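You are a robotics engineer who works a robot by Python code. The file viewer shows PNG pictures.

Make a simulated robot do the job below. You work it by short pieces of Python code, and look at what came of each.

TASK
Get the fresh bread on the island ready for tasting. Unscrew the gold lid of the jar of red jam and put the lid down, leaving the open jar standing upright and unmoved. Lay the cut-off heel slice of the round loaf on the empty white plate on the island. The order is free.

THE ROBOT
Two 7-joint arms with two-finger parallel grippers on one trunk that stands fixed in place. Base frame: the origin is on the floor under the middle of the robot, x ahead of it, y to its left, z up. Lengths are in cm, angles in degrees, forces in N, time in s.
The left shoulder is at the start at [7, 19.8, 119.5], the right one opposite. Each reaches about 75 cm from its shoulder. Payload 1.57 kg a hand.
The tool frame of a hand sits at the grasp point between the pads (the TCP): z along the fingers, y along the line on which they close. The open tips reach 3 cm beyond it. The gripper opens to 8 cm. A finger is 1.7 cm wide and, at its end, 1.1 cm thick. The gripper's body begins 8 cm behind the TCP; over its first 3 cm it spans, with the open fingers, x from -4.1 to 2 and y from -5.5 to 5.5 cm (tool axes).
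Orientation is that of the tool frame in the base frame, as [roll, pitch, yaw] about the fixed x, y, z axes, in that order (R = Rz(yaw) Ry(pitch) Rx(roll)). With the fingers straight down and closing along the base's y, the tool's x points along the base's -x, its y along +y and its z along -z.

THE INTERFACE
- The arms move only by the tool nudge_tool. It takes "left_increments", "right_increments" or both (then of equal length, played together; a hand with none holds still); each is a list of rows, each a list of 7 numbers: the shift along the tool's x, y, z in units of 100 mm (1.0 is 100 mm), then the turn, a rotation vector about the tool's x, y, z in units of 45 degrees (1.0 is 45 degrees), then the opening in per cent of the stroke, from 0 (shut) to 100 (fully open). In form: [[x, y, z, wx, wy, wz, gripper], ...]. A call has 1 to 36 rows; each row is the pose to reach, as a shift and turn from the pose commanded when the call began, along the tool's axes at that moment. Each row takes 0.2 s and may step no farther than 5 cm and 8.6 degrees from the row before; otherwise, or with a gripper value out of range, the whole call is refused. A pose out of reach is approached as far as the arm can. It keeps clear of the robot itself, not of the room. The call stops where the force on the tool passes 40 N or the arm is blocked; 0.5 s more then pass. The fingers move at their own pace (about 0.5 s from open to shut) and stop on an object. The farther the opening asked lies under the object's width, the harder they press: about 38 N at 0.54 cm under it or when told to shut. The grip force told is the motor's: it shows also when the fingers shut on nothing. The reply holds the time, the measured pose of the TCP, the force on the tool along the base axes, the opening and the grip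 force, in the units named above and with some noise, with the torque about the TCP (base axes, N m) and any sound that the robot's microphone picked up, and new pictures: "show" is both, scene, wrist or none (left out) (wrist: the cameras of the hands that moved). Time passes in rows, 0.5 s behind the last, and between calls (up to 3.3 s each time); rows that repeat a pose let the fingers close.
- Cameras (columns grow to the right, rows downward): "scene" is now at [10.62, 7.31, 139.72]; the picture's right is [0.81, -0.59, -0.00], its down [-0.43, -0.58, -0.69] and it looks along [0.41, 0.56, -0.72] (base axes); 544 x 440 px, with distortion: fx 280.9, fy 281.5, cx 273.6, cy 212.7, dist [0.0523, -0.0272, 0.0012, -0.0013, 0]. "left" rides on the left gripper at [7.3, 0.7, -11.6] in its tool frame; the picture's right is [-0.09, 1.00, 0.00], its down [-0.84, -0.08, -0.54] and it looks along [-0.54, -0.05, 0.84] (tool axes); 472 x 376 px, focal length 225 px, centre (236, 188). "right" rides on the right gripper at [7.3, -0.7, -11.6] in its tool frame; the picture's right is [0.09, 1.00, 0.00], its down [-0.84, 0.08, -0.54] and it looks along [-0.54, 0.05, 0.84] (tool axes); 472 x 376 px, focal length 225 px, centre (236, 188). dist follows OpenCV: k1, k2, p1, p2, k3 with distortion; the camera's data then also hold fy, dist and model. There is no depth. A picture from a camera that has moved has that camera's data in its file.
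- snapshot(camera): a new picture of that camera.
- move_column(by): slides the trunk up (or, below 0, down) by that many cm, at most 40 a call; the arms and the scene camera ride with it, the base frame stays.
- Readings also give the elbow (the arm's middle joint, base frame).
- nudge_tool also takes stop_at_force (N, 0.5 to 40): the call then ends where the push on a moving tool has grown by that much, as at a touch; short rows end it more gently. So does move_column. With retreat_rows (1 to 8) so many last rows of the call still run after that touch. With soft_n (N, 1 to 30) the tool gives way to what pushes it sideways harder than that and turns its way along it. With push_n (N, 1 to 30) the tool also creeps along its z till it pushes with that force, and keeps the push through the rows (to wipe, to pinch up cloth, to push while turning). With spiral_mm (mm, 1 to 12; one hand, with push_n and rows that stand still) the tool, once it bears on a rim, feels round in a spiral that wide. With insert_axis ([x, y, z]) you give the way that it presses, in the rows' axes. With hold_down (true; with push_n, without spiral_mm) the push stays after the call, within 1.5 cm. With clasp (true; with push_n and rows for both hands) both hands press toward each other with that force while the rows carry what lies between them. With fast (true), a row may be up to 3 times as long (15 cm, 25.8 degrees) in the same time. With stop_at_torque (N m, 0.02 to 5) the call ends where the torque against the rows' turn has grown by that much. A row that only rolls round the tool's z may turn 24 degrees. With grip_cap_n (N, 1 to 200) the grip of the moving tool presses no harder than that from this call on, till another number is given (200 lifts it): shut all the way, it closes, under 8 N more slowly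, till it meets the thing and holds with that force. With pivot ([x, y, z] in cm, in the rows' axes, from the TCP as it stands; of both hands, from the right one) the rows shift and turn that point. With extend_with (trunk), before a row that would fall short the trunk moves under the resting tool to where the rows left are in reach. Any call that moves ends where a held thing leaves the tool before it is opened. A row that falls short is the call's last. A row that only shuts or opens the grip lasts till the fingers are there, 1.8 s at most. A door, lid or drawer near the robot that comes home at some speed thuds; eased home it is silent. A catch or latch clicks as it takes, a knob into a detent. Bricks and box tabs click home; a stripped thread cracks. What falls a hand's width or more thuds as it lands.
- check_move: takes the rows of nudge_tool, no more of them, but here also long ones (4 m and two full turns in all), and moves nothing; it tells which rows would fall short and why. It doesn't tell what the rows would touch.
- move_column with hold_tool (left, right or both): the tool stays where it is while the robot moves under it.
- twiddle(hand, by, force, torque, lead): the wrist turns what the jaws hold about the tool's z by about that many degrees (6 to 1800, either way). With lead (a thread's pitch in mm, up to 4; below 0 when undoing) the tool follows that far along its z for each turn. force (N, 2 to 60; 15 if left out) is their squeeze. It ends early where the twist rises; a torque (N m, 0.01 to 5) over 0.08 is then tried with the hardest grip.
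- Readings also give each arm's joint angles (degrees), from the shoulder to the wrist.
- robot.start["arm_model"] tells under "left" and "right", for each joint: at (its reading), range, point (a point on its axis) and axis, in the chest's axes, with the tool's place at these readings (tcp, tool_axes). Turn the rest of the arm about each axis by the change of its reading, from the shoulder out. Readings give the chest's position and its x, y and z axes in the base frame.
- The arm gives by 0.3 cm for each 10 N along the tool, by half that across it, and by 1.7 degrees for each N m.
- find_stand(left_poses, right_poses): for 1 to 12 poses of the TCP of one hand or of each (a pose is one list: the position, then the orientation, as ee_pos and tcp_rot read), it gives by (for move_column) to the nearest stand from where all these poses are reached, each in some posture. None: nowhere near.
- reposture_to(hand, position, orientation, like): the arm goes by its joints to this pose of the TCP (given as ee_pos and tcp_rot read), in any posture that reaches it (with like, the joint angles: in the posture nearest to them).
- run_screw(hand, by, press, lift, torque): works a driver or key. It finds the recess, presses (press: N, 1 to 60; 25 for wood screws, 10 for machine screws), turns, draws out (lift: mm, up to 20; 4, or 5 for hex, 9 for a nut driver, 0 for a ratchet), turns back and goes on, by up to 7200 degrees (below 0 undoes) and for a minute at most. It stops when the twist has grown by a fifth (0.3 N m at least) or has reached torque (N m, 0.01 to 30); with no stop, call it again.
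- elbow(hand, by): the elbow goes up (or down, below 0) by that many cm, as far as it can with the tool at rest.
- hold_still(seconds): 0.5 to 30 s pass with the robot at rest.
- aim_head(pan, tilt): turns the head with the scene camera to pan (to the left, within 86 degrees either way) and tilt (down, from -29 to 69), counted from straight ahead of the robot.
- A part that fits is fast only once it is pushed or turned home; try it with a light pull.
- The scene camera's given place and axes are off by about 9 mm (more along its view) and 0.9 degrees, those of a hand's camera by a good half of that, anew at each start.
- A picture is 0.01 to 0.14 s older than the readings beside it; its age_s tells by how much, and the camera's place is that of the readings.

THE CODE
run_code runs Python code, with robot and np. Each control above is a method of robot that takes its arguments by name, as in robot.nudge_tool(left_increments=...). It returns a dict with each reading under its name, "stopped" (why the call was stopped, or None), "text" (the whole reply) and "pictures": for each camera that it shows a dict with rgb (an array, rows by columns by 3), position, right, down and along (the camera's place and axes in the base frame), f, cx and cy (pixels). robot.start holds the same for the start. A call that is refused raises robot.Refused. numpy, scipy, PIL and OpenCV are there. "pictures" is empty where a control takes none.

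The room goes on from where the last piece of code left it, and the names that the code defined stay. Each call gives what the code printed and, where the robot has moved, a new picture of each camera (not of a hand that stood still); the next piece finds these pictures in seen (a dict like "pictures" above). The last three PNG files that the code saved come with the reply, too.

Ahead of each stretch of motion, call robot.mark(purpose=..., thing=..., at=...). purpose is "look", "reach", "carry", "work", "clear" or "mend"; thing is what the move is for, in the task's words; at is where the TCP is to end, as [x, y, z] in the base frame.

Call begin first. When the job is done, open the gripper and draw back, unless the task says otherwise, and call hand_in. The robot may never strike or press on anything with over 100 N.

Request:
begin()

```text
The code runs in /workdir/runs/start0.
t: 0.0
left_ee_pos: [29.59, 45.26, 114.83]
left_tcp_rot: [-180.0, -0.1, -180.0]
left_wrist_force: [-0.3, -0.7, -0.1]
left_torque: [-0.03, 0.0, 0.0]
left_gripper_width: 8.02
left_grip_force: 0.0
left_joint angles: [138.3, -14.7, 92.8, 113.5, 43.0, 81.6, 86.0]
left_elbow: [23.73, 16.3, 138.03]
right_ee_pos: [42.11, 0.67, 115.79]
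right_tcp_rot: [-179.9, 0.0, 179.9]
right_wrist_force: [0.7, 0.2, -0.9]
right_torque: [-0.01, -0.02, 0.04]
right_gripper_width: 8.0
right_grip_force: 0.1
right_joint angles: [109.2, 16.1, -83.3, 71.6, -75.8, 106.9, -121.2]
right_elbow: [30.31, -23.99, 127.7]
trunk travel left (down, up): [-76.9, 17.1]
chest position: [0.25, 0.11, 119.42]
chest axes: [[1.0, -0.0002, -0.0025], [0.0002, 1.0, -0.0008], [0.0025, 0.0008, 1.0]]
head pan, tilt: [53.8, 46.2]
at 0 s; pictures: scene, right, left
```

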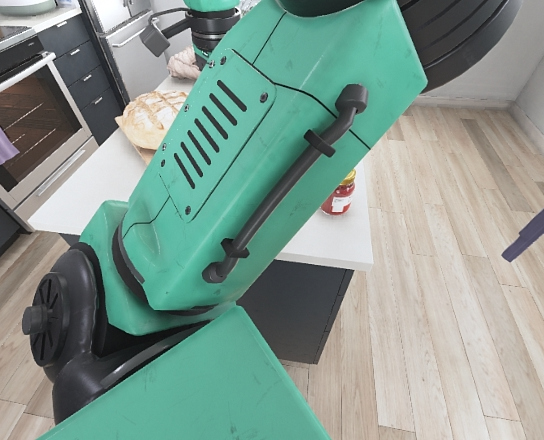

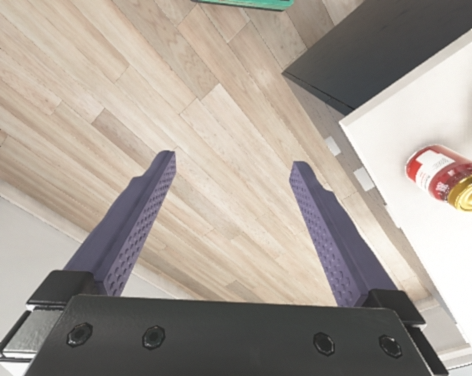

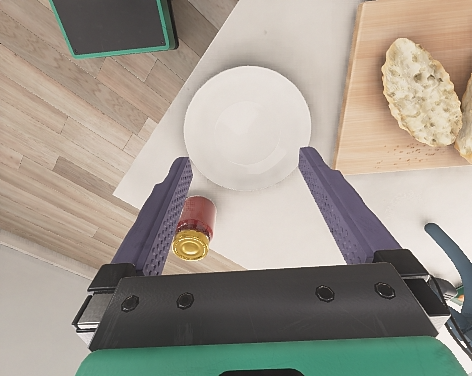

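```python
import numpy as np, cv2, json
from PIL import Image
s=robot.start
print(s.keys())
for k,p in s['pictures'].items():
    print(k,{a:b for a,b in p.items() if a!='rgb'})
print(json.dumps(s['arm_model'],default=str))
def save(p,name,box=None,sc=2):
    im=Image.fromarray(p['rgb'] if isinstance(p,dict) else p)
    if box: im=im.crop(box)
    im=im.resize((int(im.width*sc),int(im.height*sc)),Image.BICUBIC); im.save(name)
P0=s['pictures']
for k in P0: save(P0[k],k+'.png',sc=2.5)
```

```text
dict_keys(['stopped', 'text', 't', 'left_ee_pos', 'left_tcp_rot', 'left_wrist_force', 'left_torque', 'left_gripper_width', 'left_grip_force', 'left_joint angles', 'left_elbow', 'right_ee_pos', 'right_tcp_rot', 'right_wrist_force', 'right_torque', 'right_gripper_width', 'right_grip_force', 'right_joint angles', 'right_elbow', 'trunk travel left (down, up)', 'chest position', 'chest axes', 'head pan, tilt', 'pictures', 'arm_model'])
scene {'position': array([ 10.62,   7.31, 139.72]), 'right': array([ 0.8068, -0.5909, -0.0015]), 'down': array([-0.4284, -0.5831, -0.6903]), 'along': array([ 0.407 ,  0.5576, -0.7235]), 'f': 280.9, 'cx': 273.6, 'cy': 212.7, 'fy': 281.5, 'dist': array([ 0.0523, -0.0272,  0.0012, -0.0013,  0.    ]), 'model': 'radial', 'age_s': 0.107}
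right {'position': array([ 34.84,  -0.  , 127.55]), 'right': array([-9.120e-02,  9.958e-01, -9.000e-04]), 'down': array([0.8377, 0.0772, 0.5406]), 'along': array([ 0.5385,  0.0485, -0.8413]), 'f': 225.4, 'cx': 236.0, 'cy': 188.0, 'age_s': 0.127}
left {'position': array([ 22.26,  45.96, 126.36]), 'right': array([ 9.340e-02,  9.956e-01, -9.000e-04]), 'down': array([ 0.8378, -0.0782,  0.5404]), 'along': array([ 0.5379, -0.0512, -0.8415]), 'f': 225.4, 'cx': 236.0, 'cy': 188.0, 'age_s': 0.115}
{"left": {"at": [138.34, -14.67, 92.82, 113.54, 42.96, 81.64, 85.97], "range": [[-66.0, 170.0], [-23.0, 147.0], [-147.0, 147.0], [2.0, 144.0], [-164.0, 164.0], [-115.0, 115.0], [-172.0, 172.0]], "point": [[6.7, 13.26, 0.06], [6.7, 19.74, 0.06], [11.51, 17.84, 5.49], [23.29, 16.08, 18.59], [24.52, 25.52, 19.29], [28.92, 45.06, 16.51], [28.94, 45.06, 11.01]], "axis": [[0.0, -1.0, -0.0008], [-0.7488, -0.0005, 0.6628], [-0.6412, 0.2538, -0.7241], [-0.7396, 0.0471, 0.6714], [0.0686, -0.9871, 0.1448], [-0.9975, -0.0699, -0.0039], [-0.0039, -0.0009, 1.0]], "slides": [false, false, false, false, false, false, false], "tcp": [29.0, 45.08, -4.49], "tool_axes": [[-1.0, 0.0003, -0.0039], [0.0003, 1.0, 0.0009], [0.0039, 0.0009, -1.0]]}, "right": {"at": [109.22, 16.08, -83.26, 71.65, -75.75, 106.85, -121.19], "range": [[-66.0, 170.0], [-23.0, 147.0], [-147.0, 147.0], [2.0, 144.0], [-164.0, 164.0], [-115.0, 115.0], [-172.0, 172.0]], "point": [[6.7, -13.45, 0.04], [6.7, -19.93, 0.03], [13.49, -22.01, 2.42], [29.96, -24.21, 8.55], [36.67, -18.31, 11.88], [41.36, 0.54, 17.54], [41.38, 0.54, 12.04]], "axis": [[0.0, -1.0, -0.0008], [0.3316, 0.0008, -0.9434], [0.9065, -0.2772, 0.3184], [-0.36, -0.1135, 0.926], [0.4948, 0.8183, 0.2926], [-0.8552, 0.5182, -0.0032], [0.0042, 0.0007, -1.0]], "slides": [false, false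, false, false, false, false, false], "tcp": [41.44, 0.55, -3.46], "tool_axes": [[-1.0, 0.0004, -0.0042], [0.0004, 1.0, 0.0007], [0.0042, 0.0007, -1.0]]}}
at 0 s; pictures: scene.png, right.png, left.png
```

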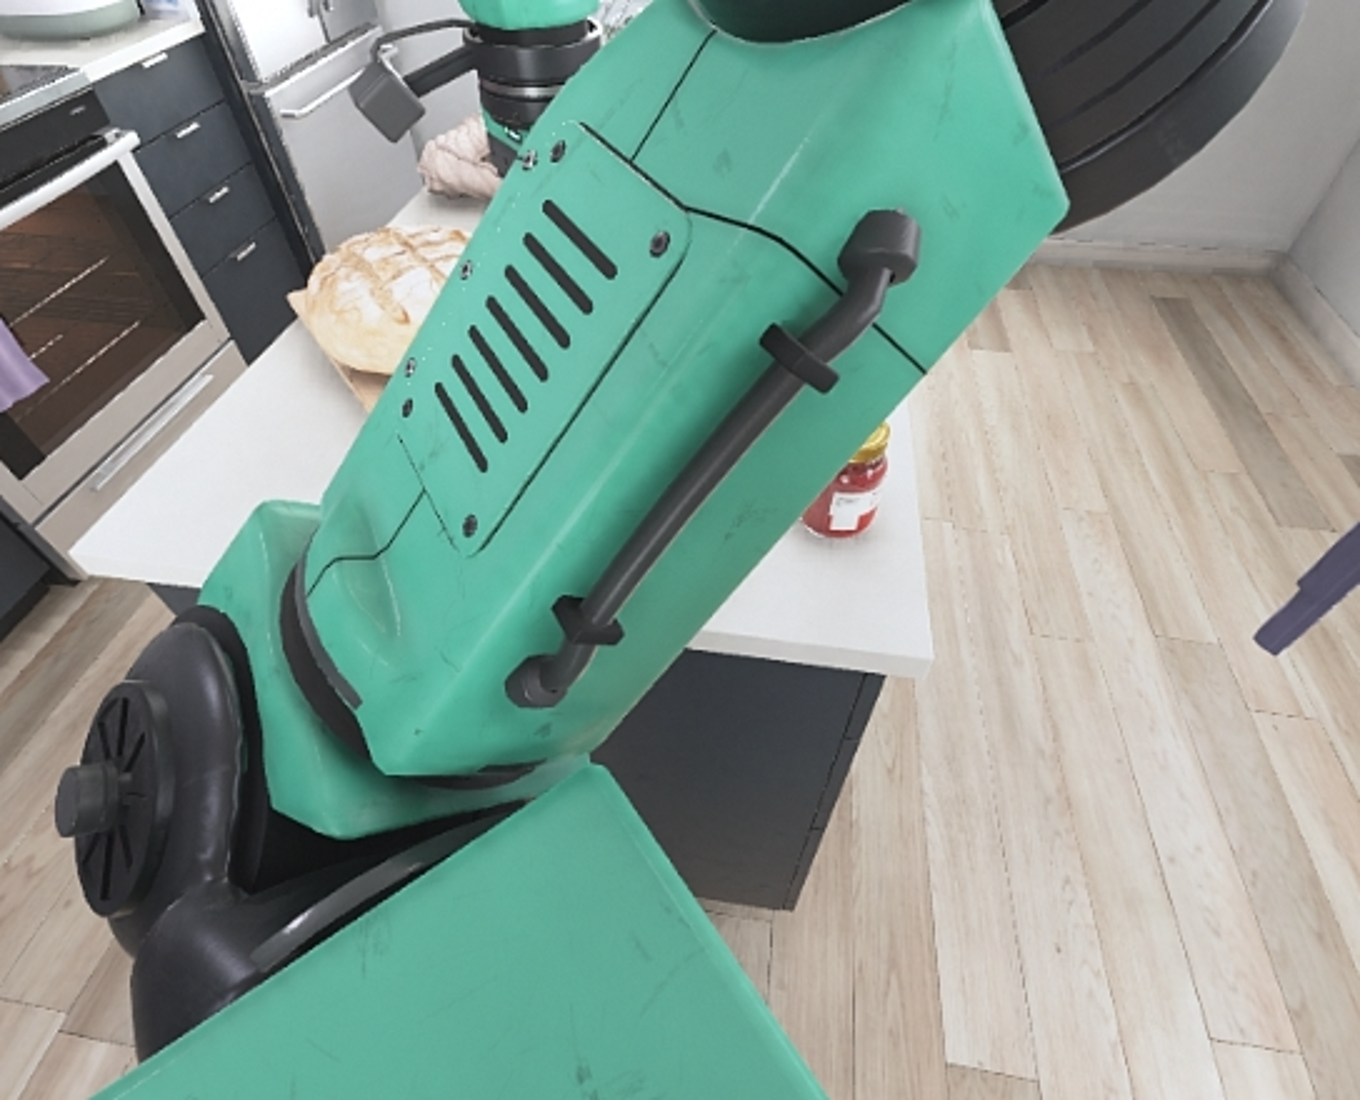

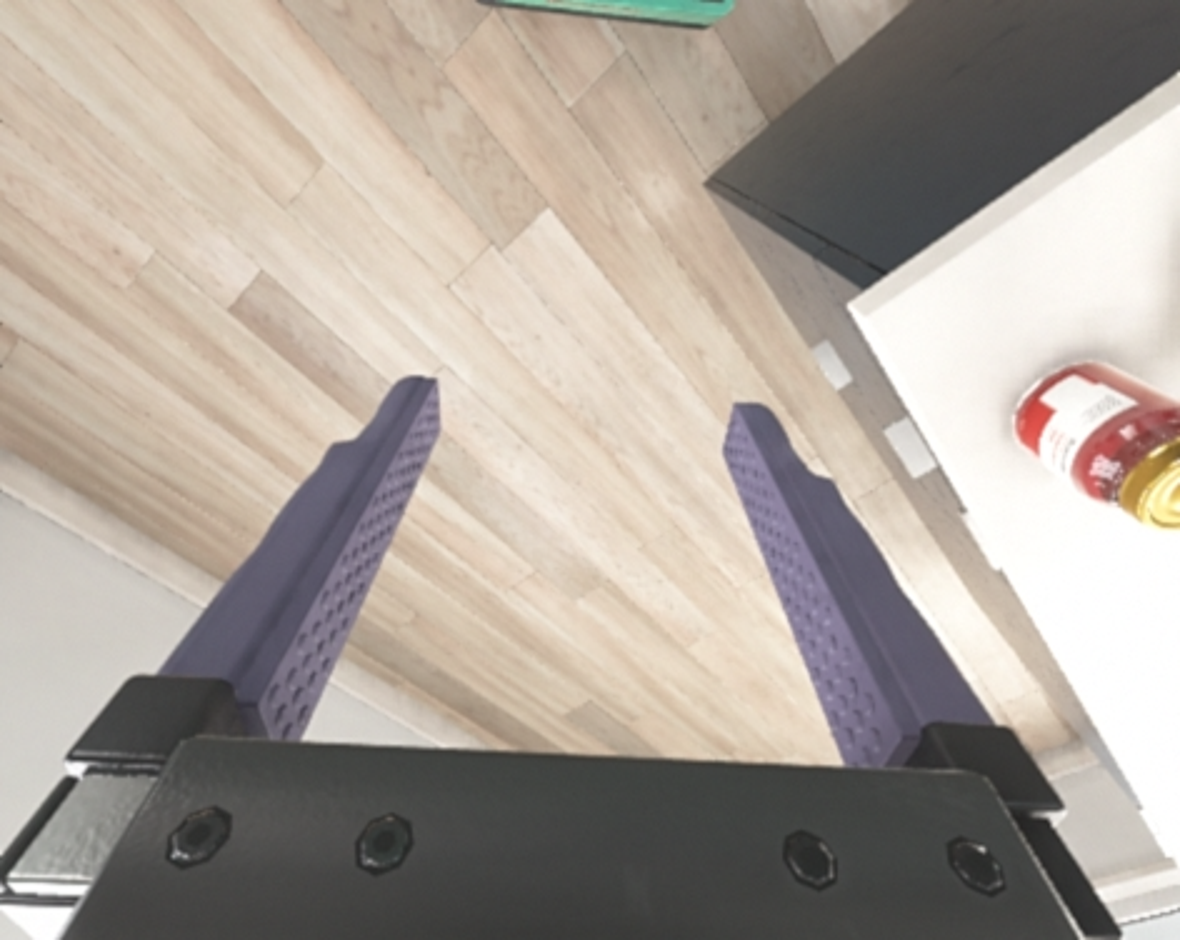

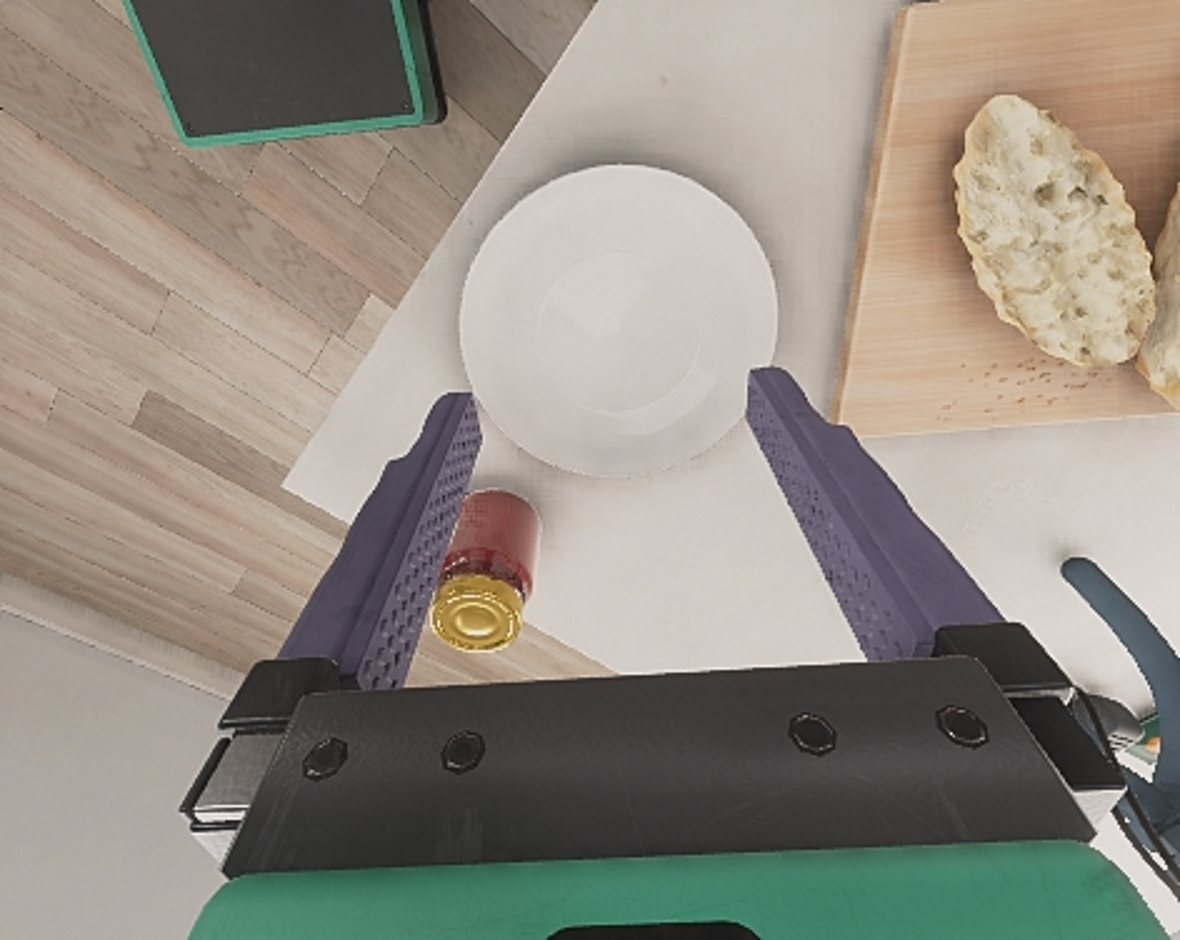

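```python
from scipy.spatial.transform import Rotation as Rot, Slerp
def ray(p,u,v):
    if 'dist' in p and p['dist'] is not None:
        K=np.array([[p['f'],0,p['cx']],[0,p.get('fy',p['f']),p['cy']],[0,0,1]])
        x,y=cv2.undistortPoints(np.array([[[u,v]]],float),K,np.array(p['dist']))[0,0]
    else: x=(u-p['cx'])/p['f']; y=(v-p['cy'])/p['f']
    d=x*p['right']+y*p['down']+p['along']; return np.array(p['position'],float),d/np.linalg.norm(d)
def onz(p,u,v,z):
    o,d=ray(p,u,v); return o+d*(z-o[2])/d[2]
def tri(*obs):
    A=np.zeros((3,3));b=np.zeros(3);rs=[ray(*o) for o in obs]
    for o,d in rs:
        M=np.eye(3)-np.outer(d,d);A+=M;b+=M@o
    x=np.linalg.solve(A,b)
    return x.round(2),[round(float(np.linalg.norm(np.cross(x-o,d))),2) for o,d in rs]
def proj(p,X):
    X=np.atleast_2d(X)-p['position']
    c=np.stack([X@p['right'],X@p['down'],X@p['along']],1)
    K=np.array([[p['f'],0,p['cx']],[0,p.get('fy',p['f']),p['cy']],[0,0,1]])
    d=np.array(p['dist'],float) if 'dist' in p else np.zeros(5)
    return cv2.projectPoints(c,np.zeros(3),np.zeros(3),K,d)[0][:,0]
L,R_,S=P0['left'],P0['right'],P0['scene']
k=2.5
print('corner',tri((L,283/k,486/k),(R_,857/k,307/k),(S,932/k,658/k)))
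print('lid',tri((L,476/k,620/k),(R_,1180/k,495/k)))
save(L,'l.png',(150,170,250,280),8);save(R_,'r.png',(372,110,472,230),8);save(S,'s.png',(290,150,390,280),8)
```

```text
corner (array([44.81, 20.06, 90.61]), [0.37, 1.51, 1.74])
lid (array([ 50.31,  35.79, 100.49]), [0.37, 0.37])
at 0 s; pictures: l.png, r.png, s.png
```

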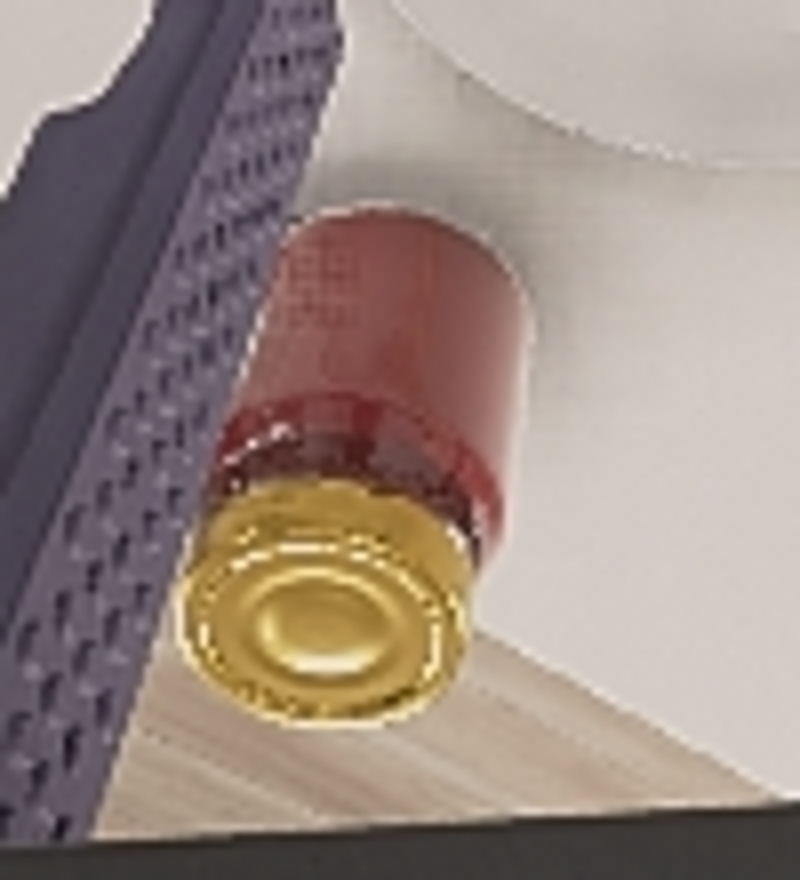

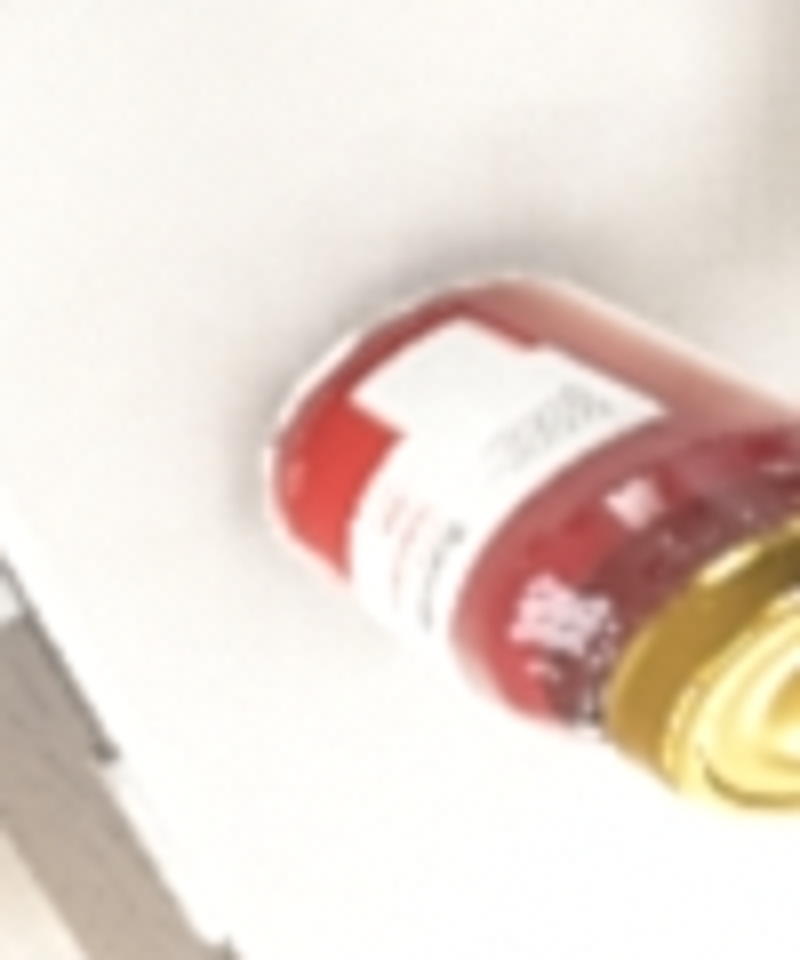

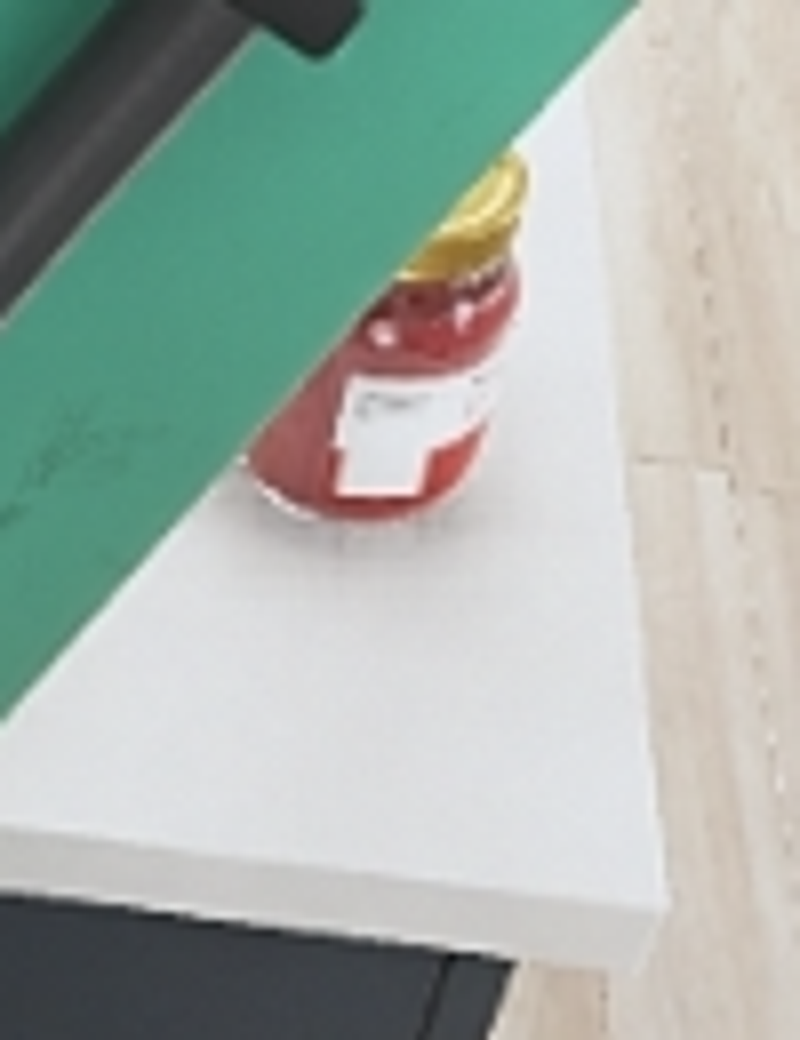

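```python
im=R_['rgb'][100:160,320:380].astype(float); im=np.clip((im-170)*3,0,255).astype(np.uint8); save(im,'r.png',sc=12)
print(tri((L,283/k,486/k),(R_,863/k,318/k),(S,290+665/8-.5,150+908/8-.5)))
for a,b in [((338,494),(463,320)),((420,495),(350,398)),((352,376),(668,412)),((431,450),(401,435))]:
    print(tri((S,290+a[0]/8-.5,150+a[1]/8-.5),(R_,372+b[0]/8-.5,110+b[1]/8-.5)))
```

```text
(array([44.99, 20.25, 90.76]), [0.63, 1.11, 1.48])
(array([47.65, 35.22, 92.03]), [1.13, 1.13])
(array([49.71, 33.92, 91.82]), [1.12, 1.12])
(array([47.44, 35.53, 96.74]), [1.0, 1.0])
(array([49.84, 34.04, 93.44]), [1.15, 1.15])
at 0 s; pictures: r.png
```

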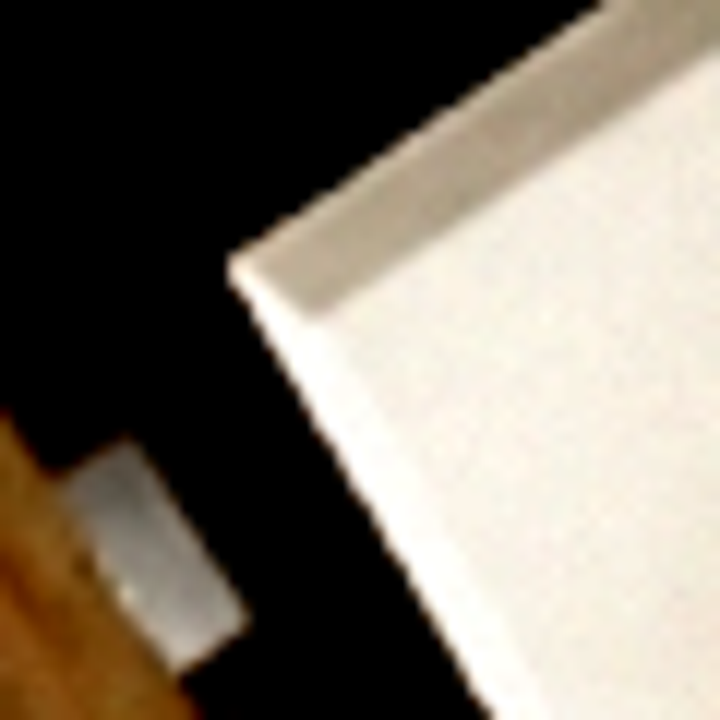

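```python
def topdown(p,z,xr,yr,sc=12,name='td.png'):
    xs=np.arange(xr[1],xr[0],-1/sc); ys=np.arange(yr[1],yr[0],-1/sc)
    Y,X=np.meshgrid(ys,xs)
    pts=np.stack([X.ravel(),Y.ravel(),np.full(X.size,z)],1)
    uv=proj(p,pts).reshape(*X.shape,2).astype(np.float32)
    im=cv2.remap(p['rgb'],uv[...,0],uv[...,1],cv2.INTER_CUBIC)
    im=im.copy()
    for x in range(int(np.ceil(xr[0]/5))*5,int(xr[1])+1,5):
        r=int((xr[1]-x)*sc); ov=im.copy(); cv2.line(ov,(0,r),(im.shape[1],r),(0,0,255),1); im=cv2.addWeighted(ov,.3,im,.7,0); cv2.putText(im,str(x),(0,r-2),0,.45,(255,0,0),1)
    for y in range(int(np.ceil(yr[0]/5))*5,int(yr[1])+1,5):
        c=int((yr[1]-y)*sc); ov=im.copy(); cv2.line(ov,(c,0),(c,im.shape[0]),(0,0,255),1); im=cv2.addWeighted(ov,.3,im,.7,0); cv2.putText(im,str(y),(c+2,12),0,.45,(255,0,0),1)
    Image.fromarray(im).save(name)
topdown(L,90.5,(10,75),(15,90),name='td.png')
def RM(r): return Rot.from_euler('xyz',r,degrees=True).as_matrix()
for h in ['left','right']:
    T=RM(s[h+'_tcp_rot']);p=np.array(s[h+'_ee_pos'])
    pts=np.array([[x,y,z] for y in(-4,4) for x in(-.85,.85) for z in (3,0,-3)])
    uv=proj(P0[h],pts@T.T+p)
    im=cv2.resize(P0[h]['rgb'],None,fx=3,fy=3,interpolation=cv2.INTER_CUBIC)
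    for u,v in uv: cv2.circle(im,(int(u*3),int(v*3)),3,(255,0,0),-1)
    Image.fromarray(im[350:950,150:1300]).save(h+'.png')
```

```text
at 0 s; pictures: td.png, left.png, right.png
```

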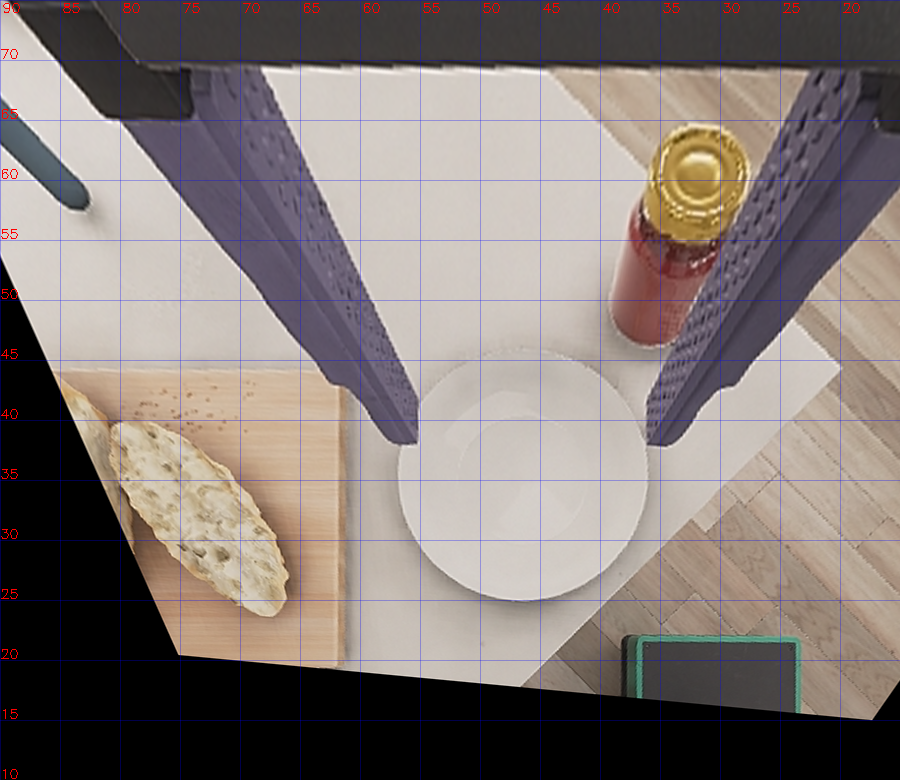

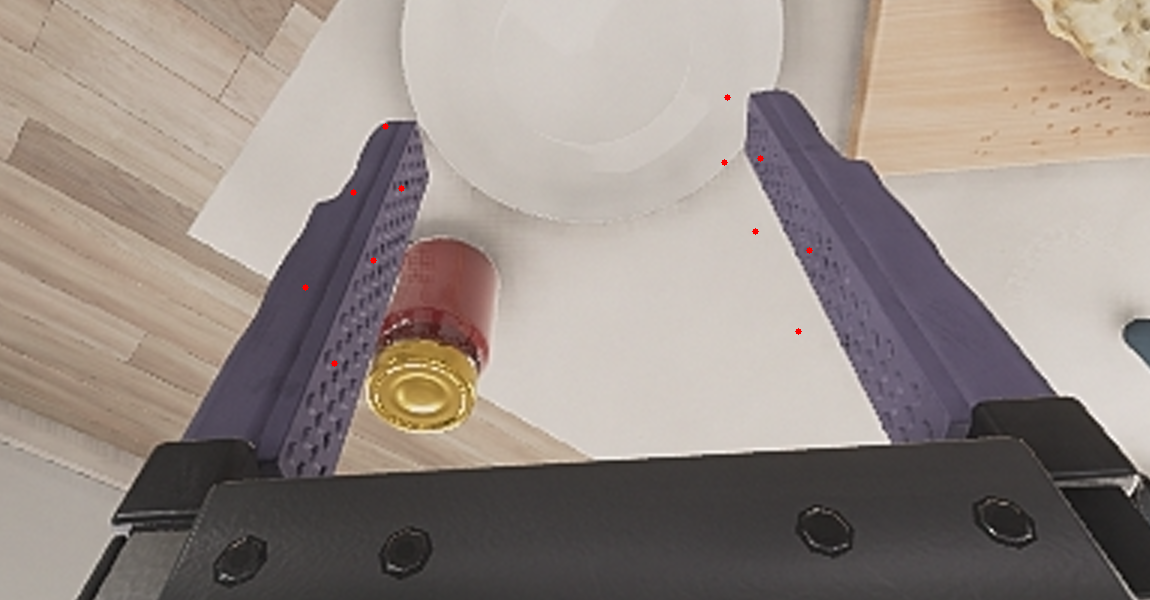

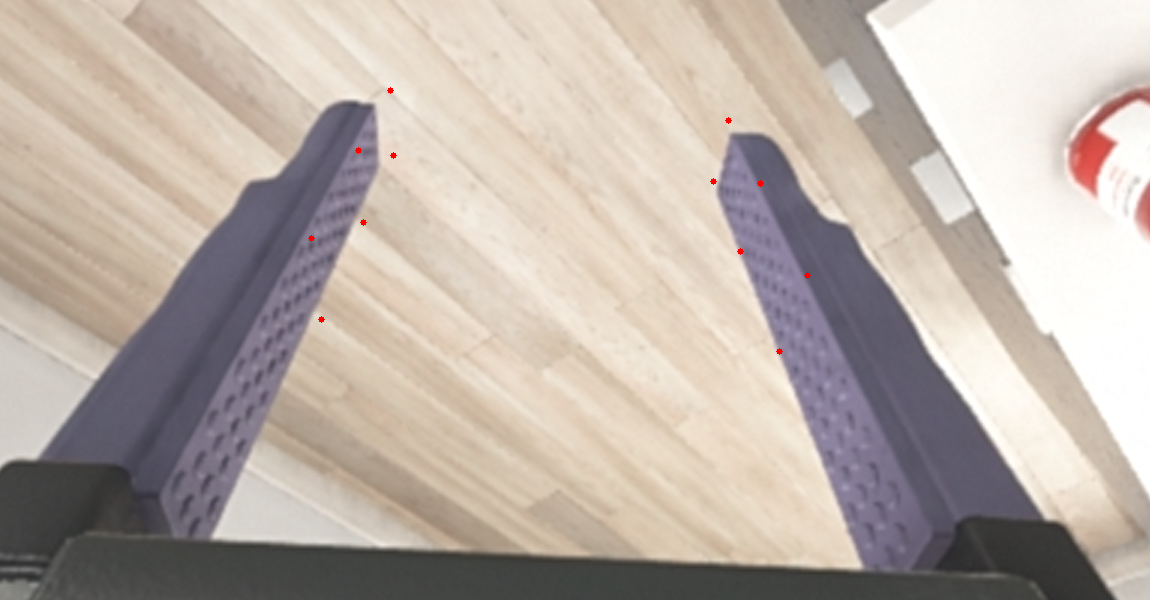

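```python
def tiles(items,name,half=16,sc=10,cols=4):
    out=[]
    for p,u,v in items:
        u=int(round(u));v=int(round(v))
        im=cv2.copyMakeBorder(p['rgb'],half,half,half,half,cv2.BORDER_CONSTANT)[v:v+2*half,u:u+2*half].astype(float)
        lo,hi=np.percentile(im,[1,99]); im=np.clip((im-lo)/(hi-lo+1)*255,0,255).astype(np.uint8)
        im=cv2.resize(im,None,fx=sc,fy=sc,interpolation=cv2.INTER_CUBIC)
        for a in range(u-half,u+half):
            if a%5==0:
                c=int((a-u+half+.5)*sc); cv2.line(im,(c,0),(c,6),(255,0,0),1); cv2.putText(im,str(a),(c-12,18),0,.38,(255,0,0),1)
                for b in range(v-half,v+half):
                    if b%5==0: cv2.circle(im,(c,int((b-v+half+.5)*sc)),1,(0,255,0),-1)
        for b in range(v-half,v+half):
            if b%5==0:
                c=int((b-v+half+.5)*sc); cv2.putText(im,str(b),(0,c+4),0,.38,(255,0,0),1)
        out.append(im)
    while len(out)%cols: out.append(np.zeros_like(out[0]))
    Image.fromarray(np.vstack([np.hstack(out[i:i+cols]) for i in range(0,len(out),cols)])).save(name)
tiles([(L,190,167),(L,300,158),(L,130,303),(L,185,300),(L,325,293),(L,385,290),(L,121,278),(L,391,263)],'l.png')
tiles([(R_,175,161),(R_,292,171),(R_,80,334),(R_,154,338),(R_,324,344),(R_,390,346),(R_,75,295),(R_,393,310)],'r.png')
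```

```text
at 0 s; pictures: l.png, r.png
```

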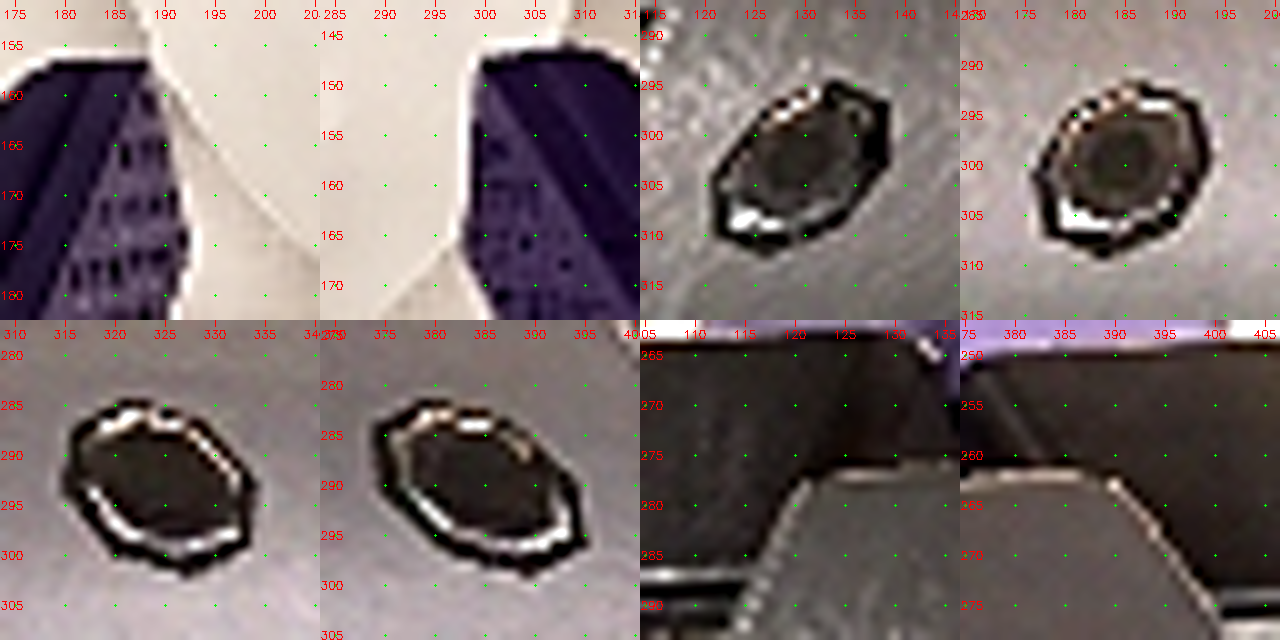

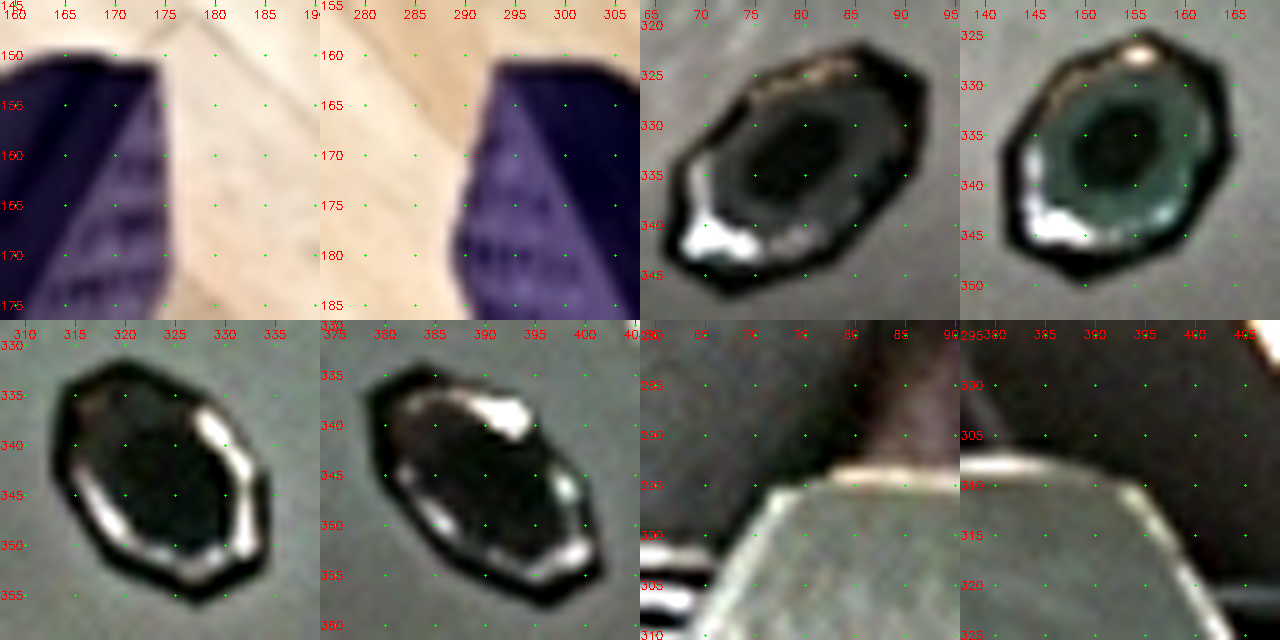

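```python
from scipy.optimize import least_squares
G={'left':np.array([(188.7,156.5),(299.3,147.5),(192.6,175.5),(297.6,166.3),(129.6,303.2),(384.6,290.2),(184.8,300.4),(324.4,293.2),(120.7,277.3),(390.3,262.3)]),
   'right':np.array([(174.3,151.2),(292.8,160.8),(175.7,171.5),(288.4,180.7),(79.2,334.4),(390,346.1),(153.2,337.1),(323.6,343.8),(71.8,295.5),(394.3,310.2)])}
for k_ in P0: P0[k_]['cam']=k_
def corr(p,d):
    B=np.stack([p['right'],p['down'],p['along']],1)
    q=dict(p); q['position']=p['position']+B@d[:3]
    B2=B@Rot.from_rotvec(np.radians(d[3:])).as_matrix()
    q['right'],q['down'],q['along']=B2.T
    return q
CT={}
for h in ['left','right']:
    T=RM(s[h+'_tcp_rot']);p=np.array(s[h+'_ee_pos']);c=P0[h]
    CT[h]=dict(position=T.T@(c['position']-p),right=T.T@c['right'],down=T.T@c['down'],along=T.T@c['along'],f=c['f'],cx=c['cx'],cy=c['cy'])
    print(CT[h])
OBS={'corner':[(L,112.5,194.2),(R_,320+312/12-.5,100+320/12-.5),(S,290+665/8-.5,150+908/8-.5)]}
for i,(a,b) in enumerate([((338,494),(463,320)),((420,495),(350,398)),((352,376),(668,412)),((431,450),(401,435))]):
    OBS['lab%d'%i]=[(S,290+a[0]/8-.5,150+a[1]/8-.5),(R_,372+b[0]/8-.5,110+b[1]/8-.5)]
OBS['lid']=[(L,150+322/8-.5,170+628/8-.5),(R_,372+812/8-.5,110+690/8-.5)]
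OBS['foot']=[(R_,705/2.5-.5,184/2.5-.5),(S,792/2.5-.5,911/2.5-.5)]
ZF={'foot':(0,1)}
def bundle(verbose=True):
    names=list(OBS)
    x0=np.concatenate([np.zeros(18),[.8,3,2,3,1.7,-9,4,-8]]+[tri(*OBS[n])[0] for n in names])
    def res(x):
        D={'left':x[:6],'right':x[6:12],'scene':x[12:18]}
        w,zt,x1,y1,y2,z1,y3,z3=x[18:26]
        g=np.array([[w,-4,zt],[w,4,zt],[-w,-4,zt],[-w,4,zt],[x1,-y1,z1],[x1,y1,z1],[x1,-y2,z1],[x1,y2,z1],[x1,-y3,z3],[x1,y3,z3]])
        r=[]
        for h in G:
            r+=list((proj(corr(CT[h],D[h]),g)-G[h]).ravel()/np.repeat([.5,.5,.7,.7,.4,.4,.4,.4,1,1],2))
            r+=list(D[h]/[.35,.35,.35,.35,.35,.35])
        r+=list(D['scene']/[.5,.5,.8,.6,.6,.6])
        r+=[(w-.8)/.1,(zt-3)/.1,(x1-2)/.3,(z3+8)/.5]
        for i,n in enumerate(names):
            X=x[26+3*i:29+3*i]
            for p,u,v in OBS[n]:
                r+=list((proj(corr(p,D[p['cam']]),X)[0]-[u,v])/.8)
            if n in ZF: r.append((X[2]-ZF[n][0])/ZF[n][1])
        return np.array(r)
    o=least_squares(res,x0,loss='soft_l1',f_scale=2); x=o.x
    global D,PT
    D={'left':x[:6],'right':x[6:12],'scene':x[12:18]}
    PT={n:x[26+3*i:29+3*i] for i,n in enumerate(names)}
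    if verbose:
        sd=np.sqrt(np.diag(np.linalg.inv(o.jac.T@o.jac)))
        print({k:v.round(2) for k,v in D.items()},x[18:26].round(2),'cost',o.cost)
        for i,n in enumerate(names): print(n,PT[n].round(2),sd[26+3*i:29+3*i].round(2),[(proj(C(p),PT[n])[0]-[u,v]).round(1).tolist() for p,u,v in OBS[n]])
    return o
def C(p): return corr(p,D[p['cam']])
ZF={}
o=bundle(); print(o.fun[:62].round(1))
```

```text
{'position': array([  7.35011247,   0.7       , -11.51718918]), 'right': array([-9.34014285e-02,  9.95600000e-01,  7.36984960e-04]), 'down': array([-0.83685555, -0.0782    , -0.54186141]), 'along': array([-0.53936787, -0.0512    ,  0.84055991]), 'f': 225.4, 'cx': 236.0, 'cy': 188.0}
{'position': array([  7.26881956,  -0.70321154, -11.75879057]), 'right': array([ 9.29378591e-02,  9.95639364e-01, -8.37718900e-04]), 'down': array([-0.83756398,  0.0777183 , -0.54073647]), 'along': array([-0.53841453,  0.05090805,  0.84121243]), 'f': 225.4, 'cx': 236.0, 'cy': 188.0}
{'left': array([-0.67,  0.28, -0.45, -0.01,  0.25, -0.18]), 'right': array([ 0.13, -0.3 ,  0.73,  0.08,  0.17,  0.23]), 'scene': array([ 0.28,  1.01, -0.41, -1.25,  0.42,  0.33])} [ 0.78  2.98  2.06  3.19  1.75 -8.79  3.77 -8.  ] cost 13.282477825167524
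corner [44.7  19.12 90.48] [0.16 0.12 0.23] [[-0.1, -0.3], [0.3, 0.4], [0.2, 0.3]]
lab0 [46.67 33.08 92.46] [0.28 0.52 0.59] [[-0.0, 0.0], [0.0, 0.0]]
lab1 [48.56 31.72 92.4 ] [0.32 0.51 0.6 ] [[0.0, -0.1], [-0.0, -0.0]]
lab2 [46.45 33.33 97.1 ] [0.26 0.52 0.5 ] [[0.0, -0.2], [-0.0, -0.1]]
lab3 [48.69 31.82 93.94] [0.31 0.51 0.57] [[-0.0, 0.4], [0.1, 0.2]]
lid [ 49.99  35.13 100.76] [0.16 0.13 0.18] [[-0.1, -0.2], [0.0, 0.2]]
foot [44.5  22.57  9.98] [0.79 0.93 4.83] [[-0.1, -0.1], [-0.0, -0.1]]
[-0.   0.3  0.6 -0.   0.3 -0.5  1.   0.8 -0.1  0.4 -0.4 -0.5 -0.1  0.1
  0.2 -0.2 -0.3  0.4  0.3 -0.2 -1.9  0.8 -1.3 -0.   0.7 -0.5  0.7 -0.2
  0.1 -0.1  0.2  0.2 -0.6 -0.7 -0.5  0.1 -0.3  0.1  0.3  0.3  0.1 -0.4
  0.5 -0.2  0.   0.1  0.4 -0.8  2.1  0.2  0.5  0.7  0.6  2.  -0.5 -2.1
  0.7  0.5 -0.2 -0.2  0.2 -0. ]
at 0 s; pictures: none, as the robot has not moved
```

```python
def circ(c,r,z,n=60):
    a=np.linspace(0,2*np.pi,n); return np.stack([c[0]+r*np.cos(a),c[1]+r*np.sin(a),np.full(n,z)],1)
def overlay(p,curves,box,sc,name,dots=True):
    im=cv2.resize(p['rgb'][box[1]:box[3],box[0]:box[2]],None,fx=sc,fy=sc,interpolation=cv2.INTER_CUBIC)
    cols=[(0,0,255),(0,200,0),(0,200,255),(255,0,255),(255,0,0),(0,0,0)]
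    for i,c in enumerate(curves):
        uv=(proj(C(p),c)-box[:2]+.5)*sc
        for u,v in uv: cv2.circle(im,(int(u),int(v)),2,cols[i%6],-1)
    Image.fromarray(im).save(name)
J=(50,35.1)
cs=[circ(J,2.95,100.7),circ(J,2.95,99.4),circ(J,3.4,97.3),circ(J,3.4,91)]
overlay(L,cs,(150,170,250,280),8,'l.png');overlay(R_,cs,(372,110,472,230),8,'r.png')
topdown(C(L),95,(15,50),(55,85),sc=25)
for u,v in [(460,320),(778,320),(620,163),(620,477)]: print(onz(C(L),u/k-.5,v/k-.5,92.5))
```

```text
[32.40134193 36.2701086  92.5       ]
[34.1474169  55.87028516 92.5       ]
[24.74805839 46.65007448 92.5       ]
[44.88605931 45.4199232  92.5       ]
at 0 s; pictures: l.png, r.png, td.png
```

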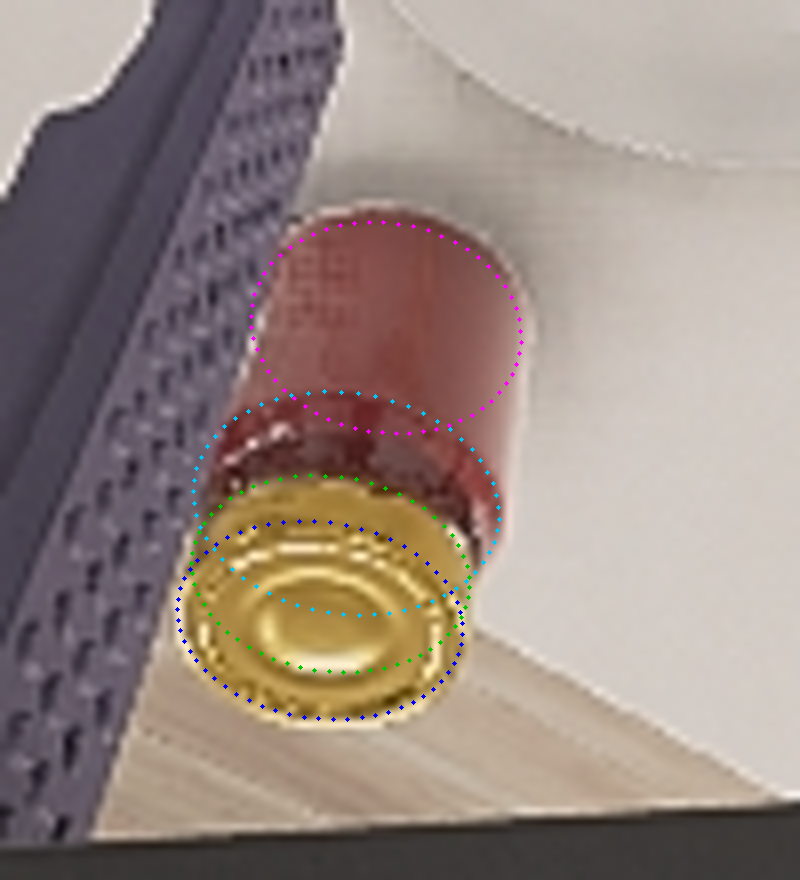

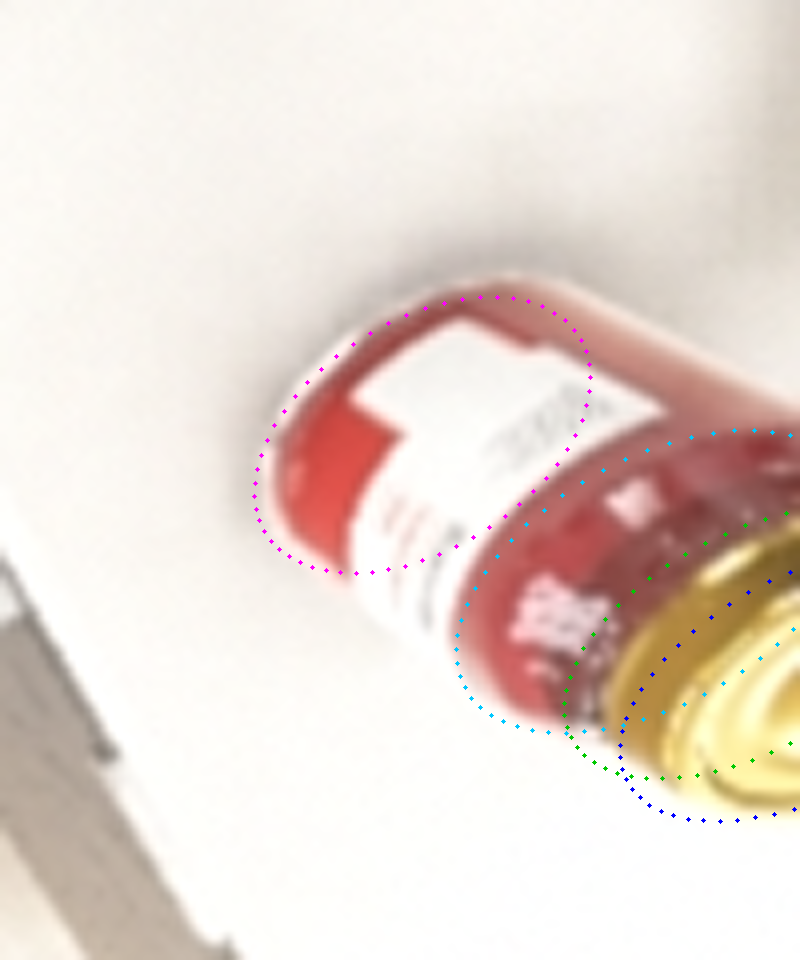

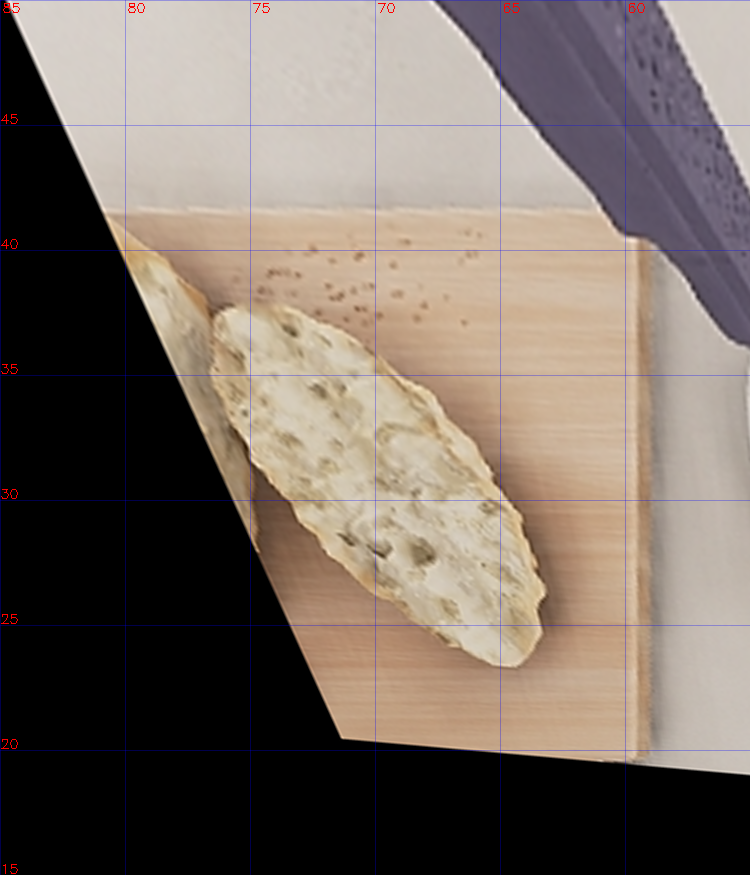

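```python
last=s
CMD={h:(np.array(s[h+'_ee_pos']),RM(s[h+'_tcp_rot'])) for h in ['left','right']}
GR={'left':100,'right':100}
def Rz(a): return Rot.from_euler('z',a,degrees=True).as_matrix()
def down(yaw): return Rz(yaw)@np.diag([-1.,1,-1])
def eul(R): return Rot.from_matrix(R).as_euler('xyz',degrees=True).round(2).tolist()
def torow(h,p,R,g):
    p0,R0=CMD[h]
    return list(R0.T@(np.array(p)-p0)/10)+list(np.degrees(Rot.from_matrix(R0.T@R).as_rotvec())/45)+[float(g)]
def plan(h,wps,step=3.5,astep=7.5,n=None,g=None,smooth=0.12):
    # wps: list of (pos,R); rounded corners, eased speed
    P=[CMD[h][0]]+[np.array(w[0],float) for w in wps]; Rs=[CMD[h][1]]+[w[1] for w in wps]
    d=[max(np.linalg.norm(P[i+1]-P[i])/step,np.degrees(Rot.from_matrix(Rs[i].T@Rs[i+1]).magnitude())/astep,1e-3) for i in range(len(wps))]
    c=np.concatenate([[0],np.cumsum(d)])
    if n is None: n=int(np.ceil(c[-1]))+2
    w=np.minimum(1,np.minimum(np.arange(n)+1,n-np.arange(n))/3.); t=np.cumsum(w)/w.sum()*c[-1]
    sl=Slerp(c,Rot.from_matrix(Rs)); P=np.array(P); out=[]
    for i,ti in enumerate(t):
        ti=min(ti,c[-1]); hw=min(smooth*c[-1],ti,c[-1]-ti); ts=np.clip(np.linspace(ti-hw,ti+hw,9),0,c[-1])
        p=np.array([np.interp(ts,c,P[:,j]).mean() for j in range(3)])
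        out.append((p,sl(ts).mean().as_matrix(),GR[h] if g is None else g))
    return out
def rows(h,pl): return [torow(h,*x) for x in pl]
def report(r,hs=('left','right')):
    print('t',r['t'],'stopped',r['stopped'])
    for h in hs: print(h,{k[len(h)+1:]:v for k,v in r.items() if k.startswith(h+'_')})
    for ln in r['text'].split('\n'):
        if not ln.startswith(('left_','right_','t:','chest axes','head pan')): print(ln)
def sync(h,r): CMD[h]=(np.array(r[h+'_ee_pos']),RM(r[h+'_tcp_rot']))
def go(left=None,right=None,**kw):
    global last
    a={}
    pls={h:pl for h,pl in (('left',left),('right',right)) if pl}
    for h,pl in pls.items(): a[h+'_increments']=rows(h,pl)
    r=robot.nudge_tool(**a,**kw); last=r
    for h,pl in pls.items():
        GR[h]=pl[-1][2]
        if r['stopped'] or 'push_n' in kw or 'soft_n' in kw: sync(h,r)
        else: CMD[h]=(pl[-1][0],pl[-1][1])
    report(r); return r
def chk(left=None,right=None):
    a={h+'_increments':rows(h,pl) for h,pl in (('left',left),('right',right)) if pl}
    r=robot.check_move(**a); print(r['text']); return r
def snap(c):
    p=robot.snapshot(camera=c)['pictures'][c]; p['cam']=c; return p
print([onz(C(S),400/k,228/k,z).round(1) for z in (100,103,106)], onz(C(S),365/k,372/k,93))
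pl=plan('left',[((29.5,69,111),down(39))])
chk(pl)
```

```text
[array([ 34. ,  96.1, 100. ]), array([ 32.2,  89.3, 103. ]), array([ 30.4,  82.4, 106. ])] [21.5510136  80.63077823 93.        ]
left hand would fall short: row 9 (row 9: the arm is stretched; short by 0.6 cm and 1.0 degrees; the last pose is in reach with the trunk moved by 5.0 cm; with extend_with the robot looks for a place from which the rows are in reach)
at 0 s; pictures: scene
```

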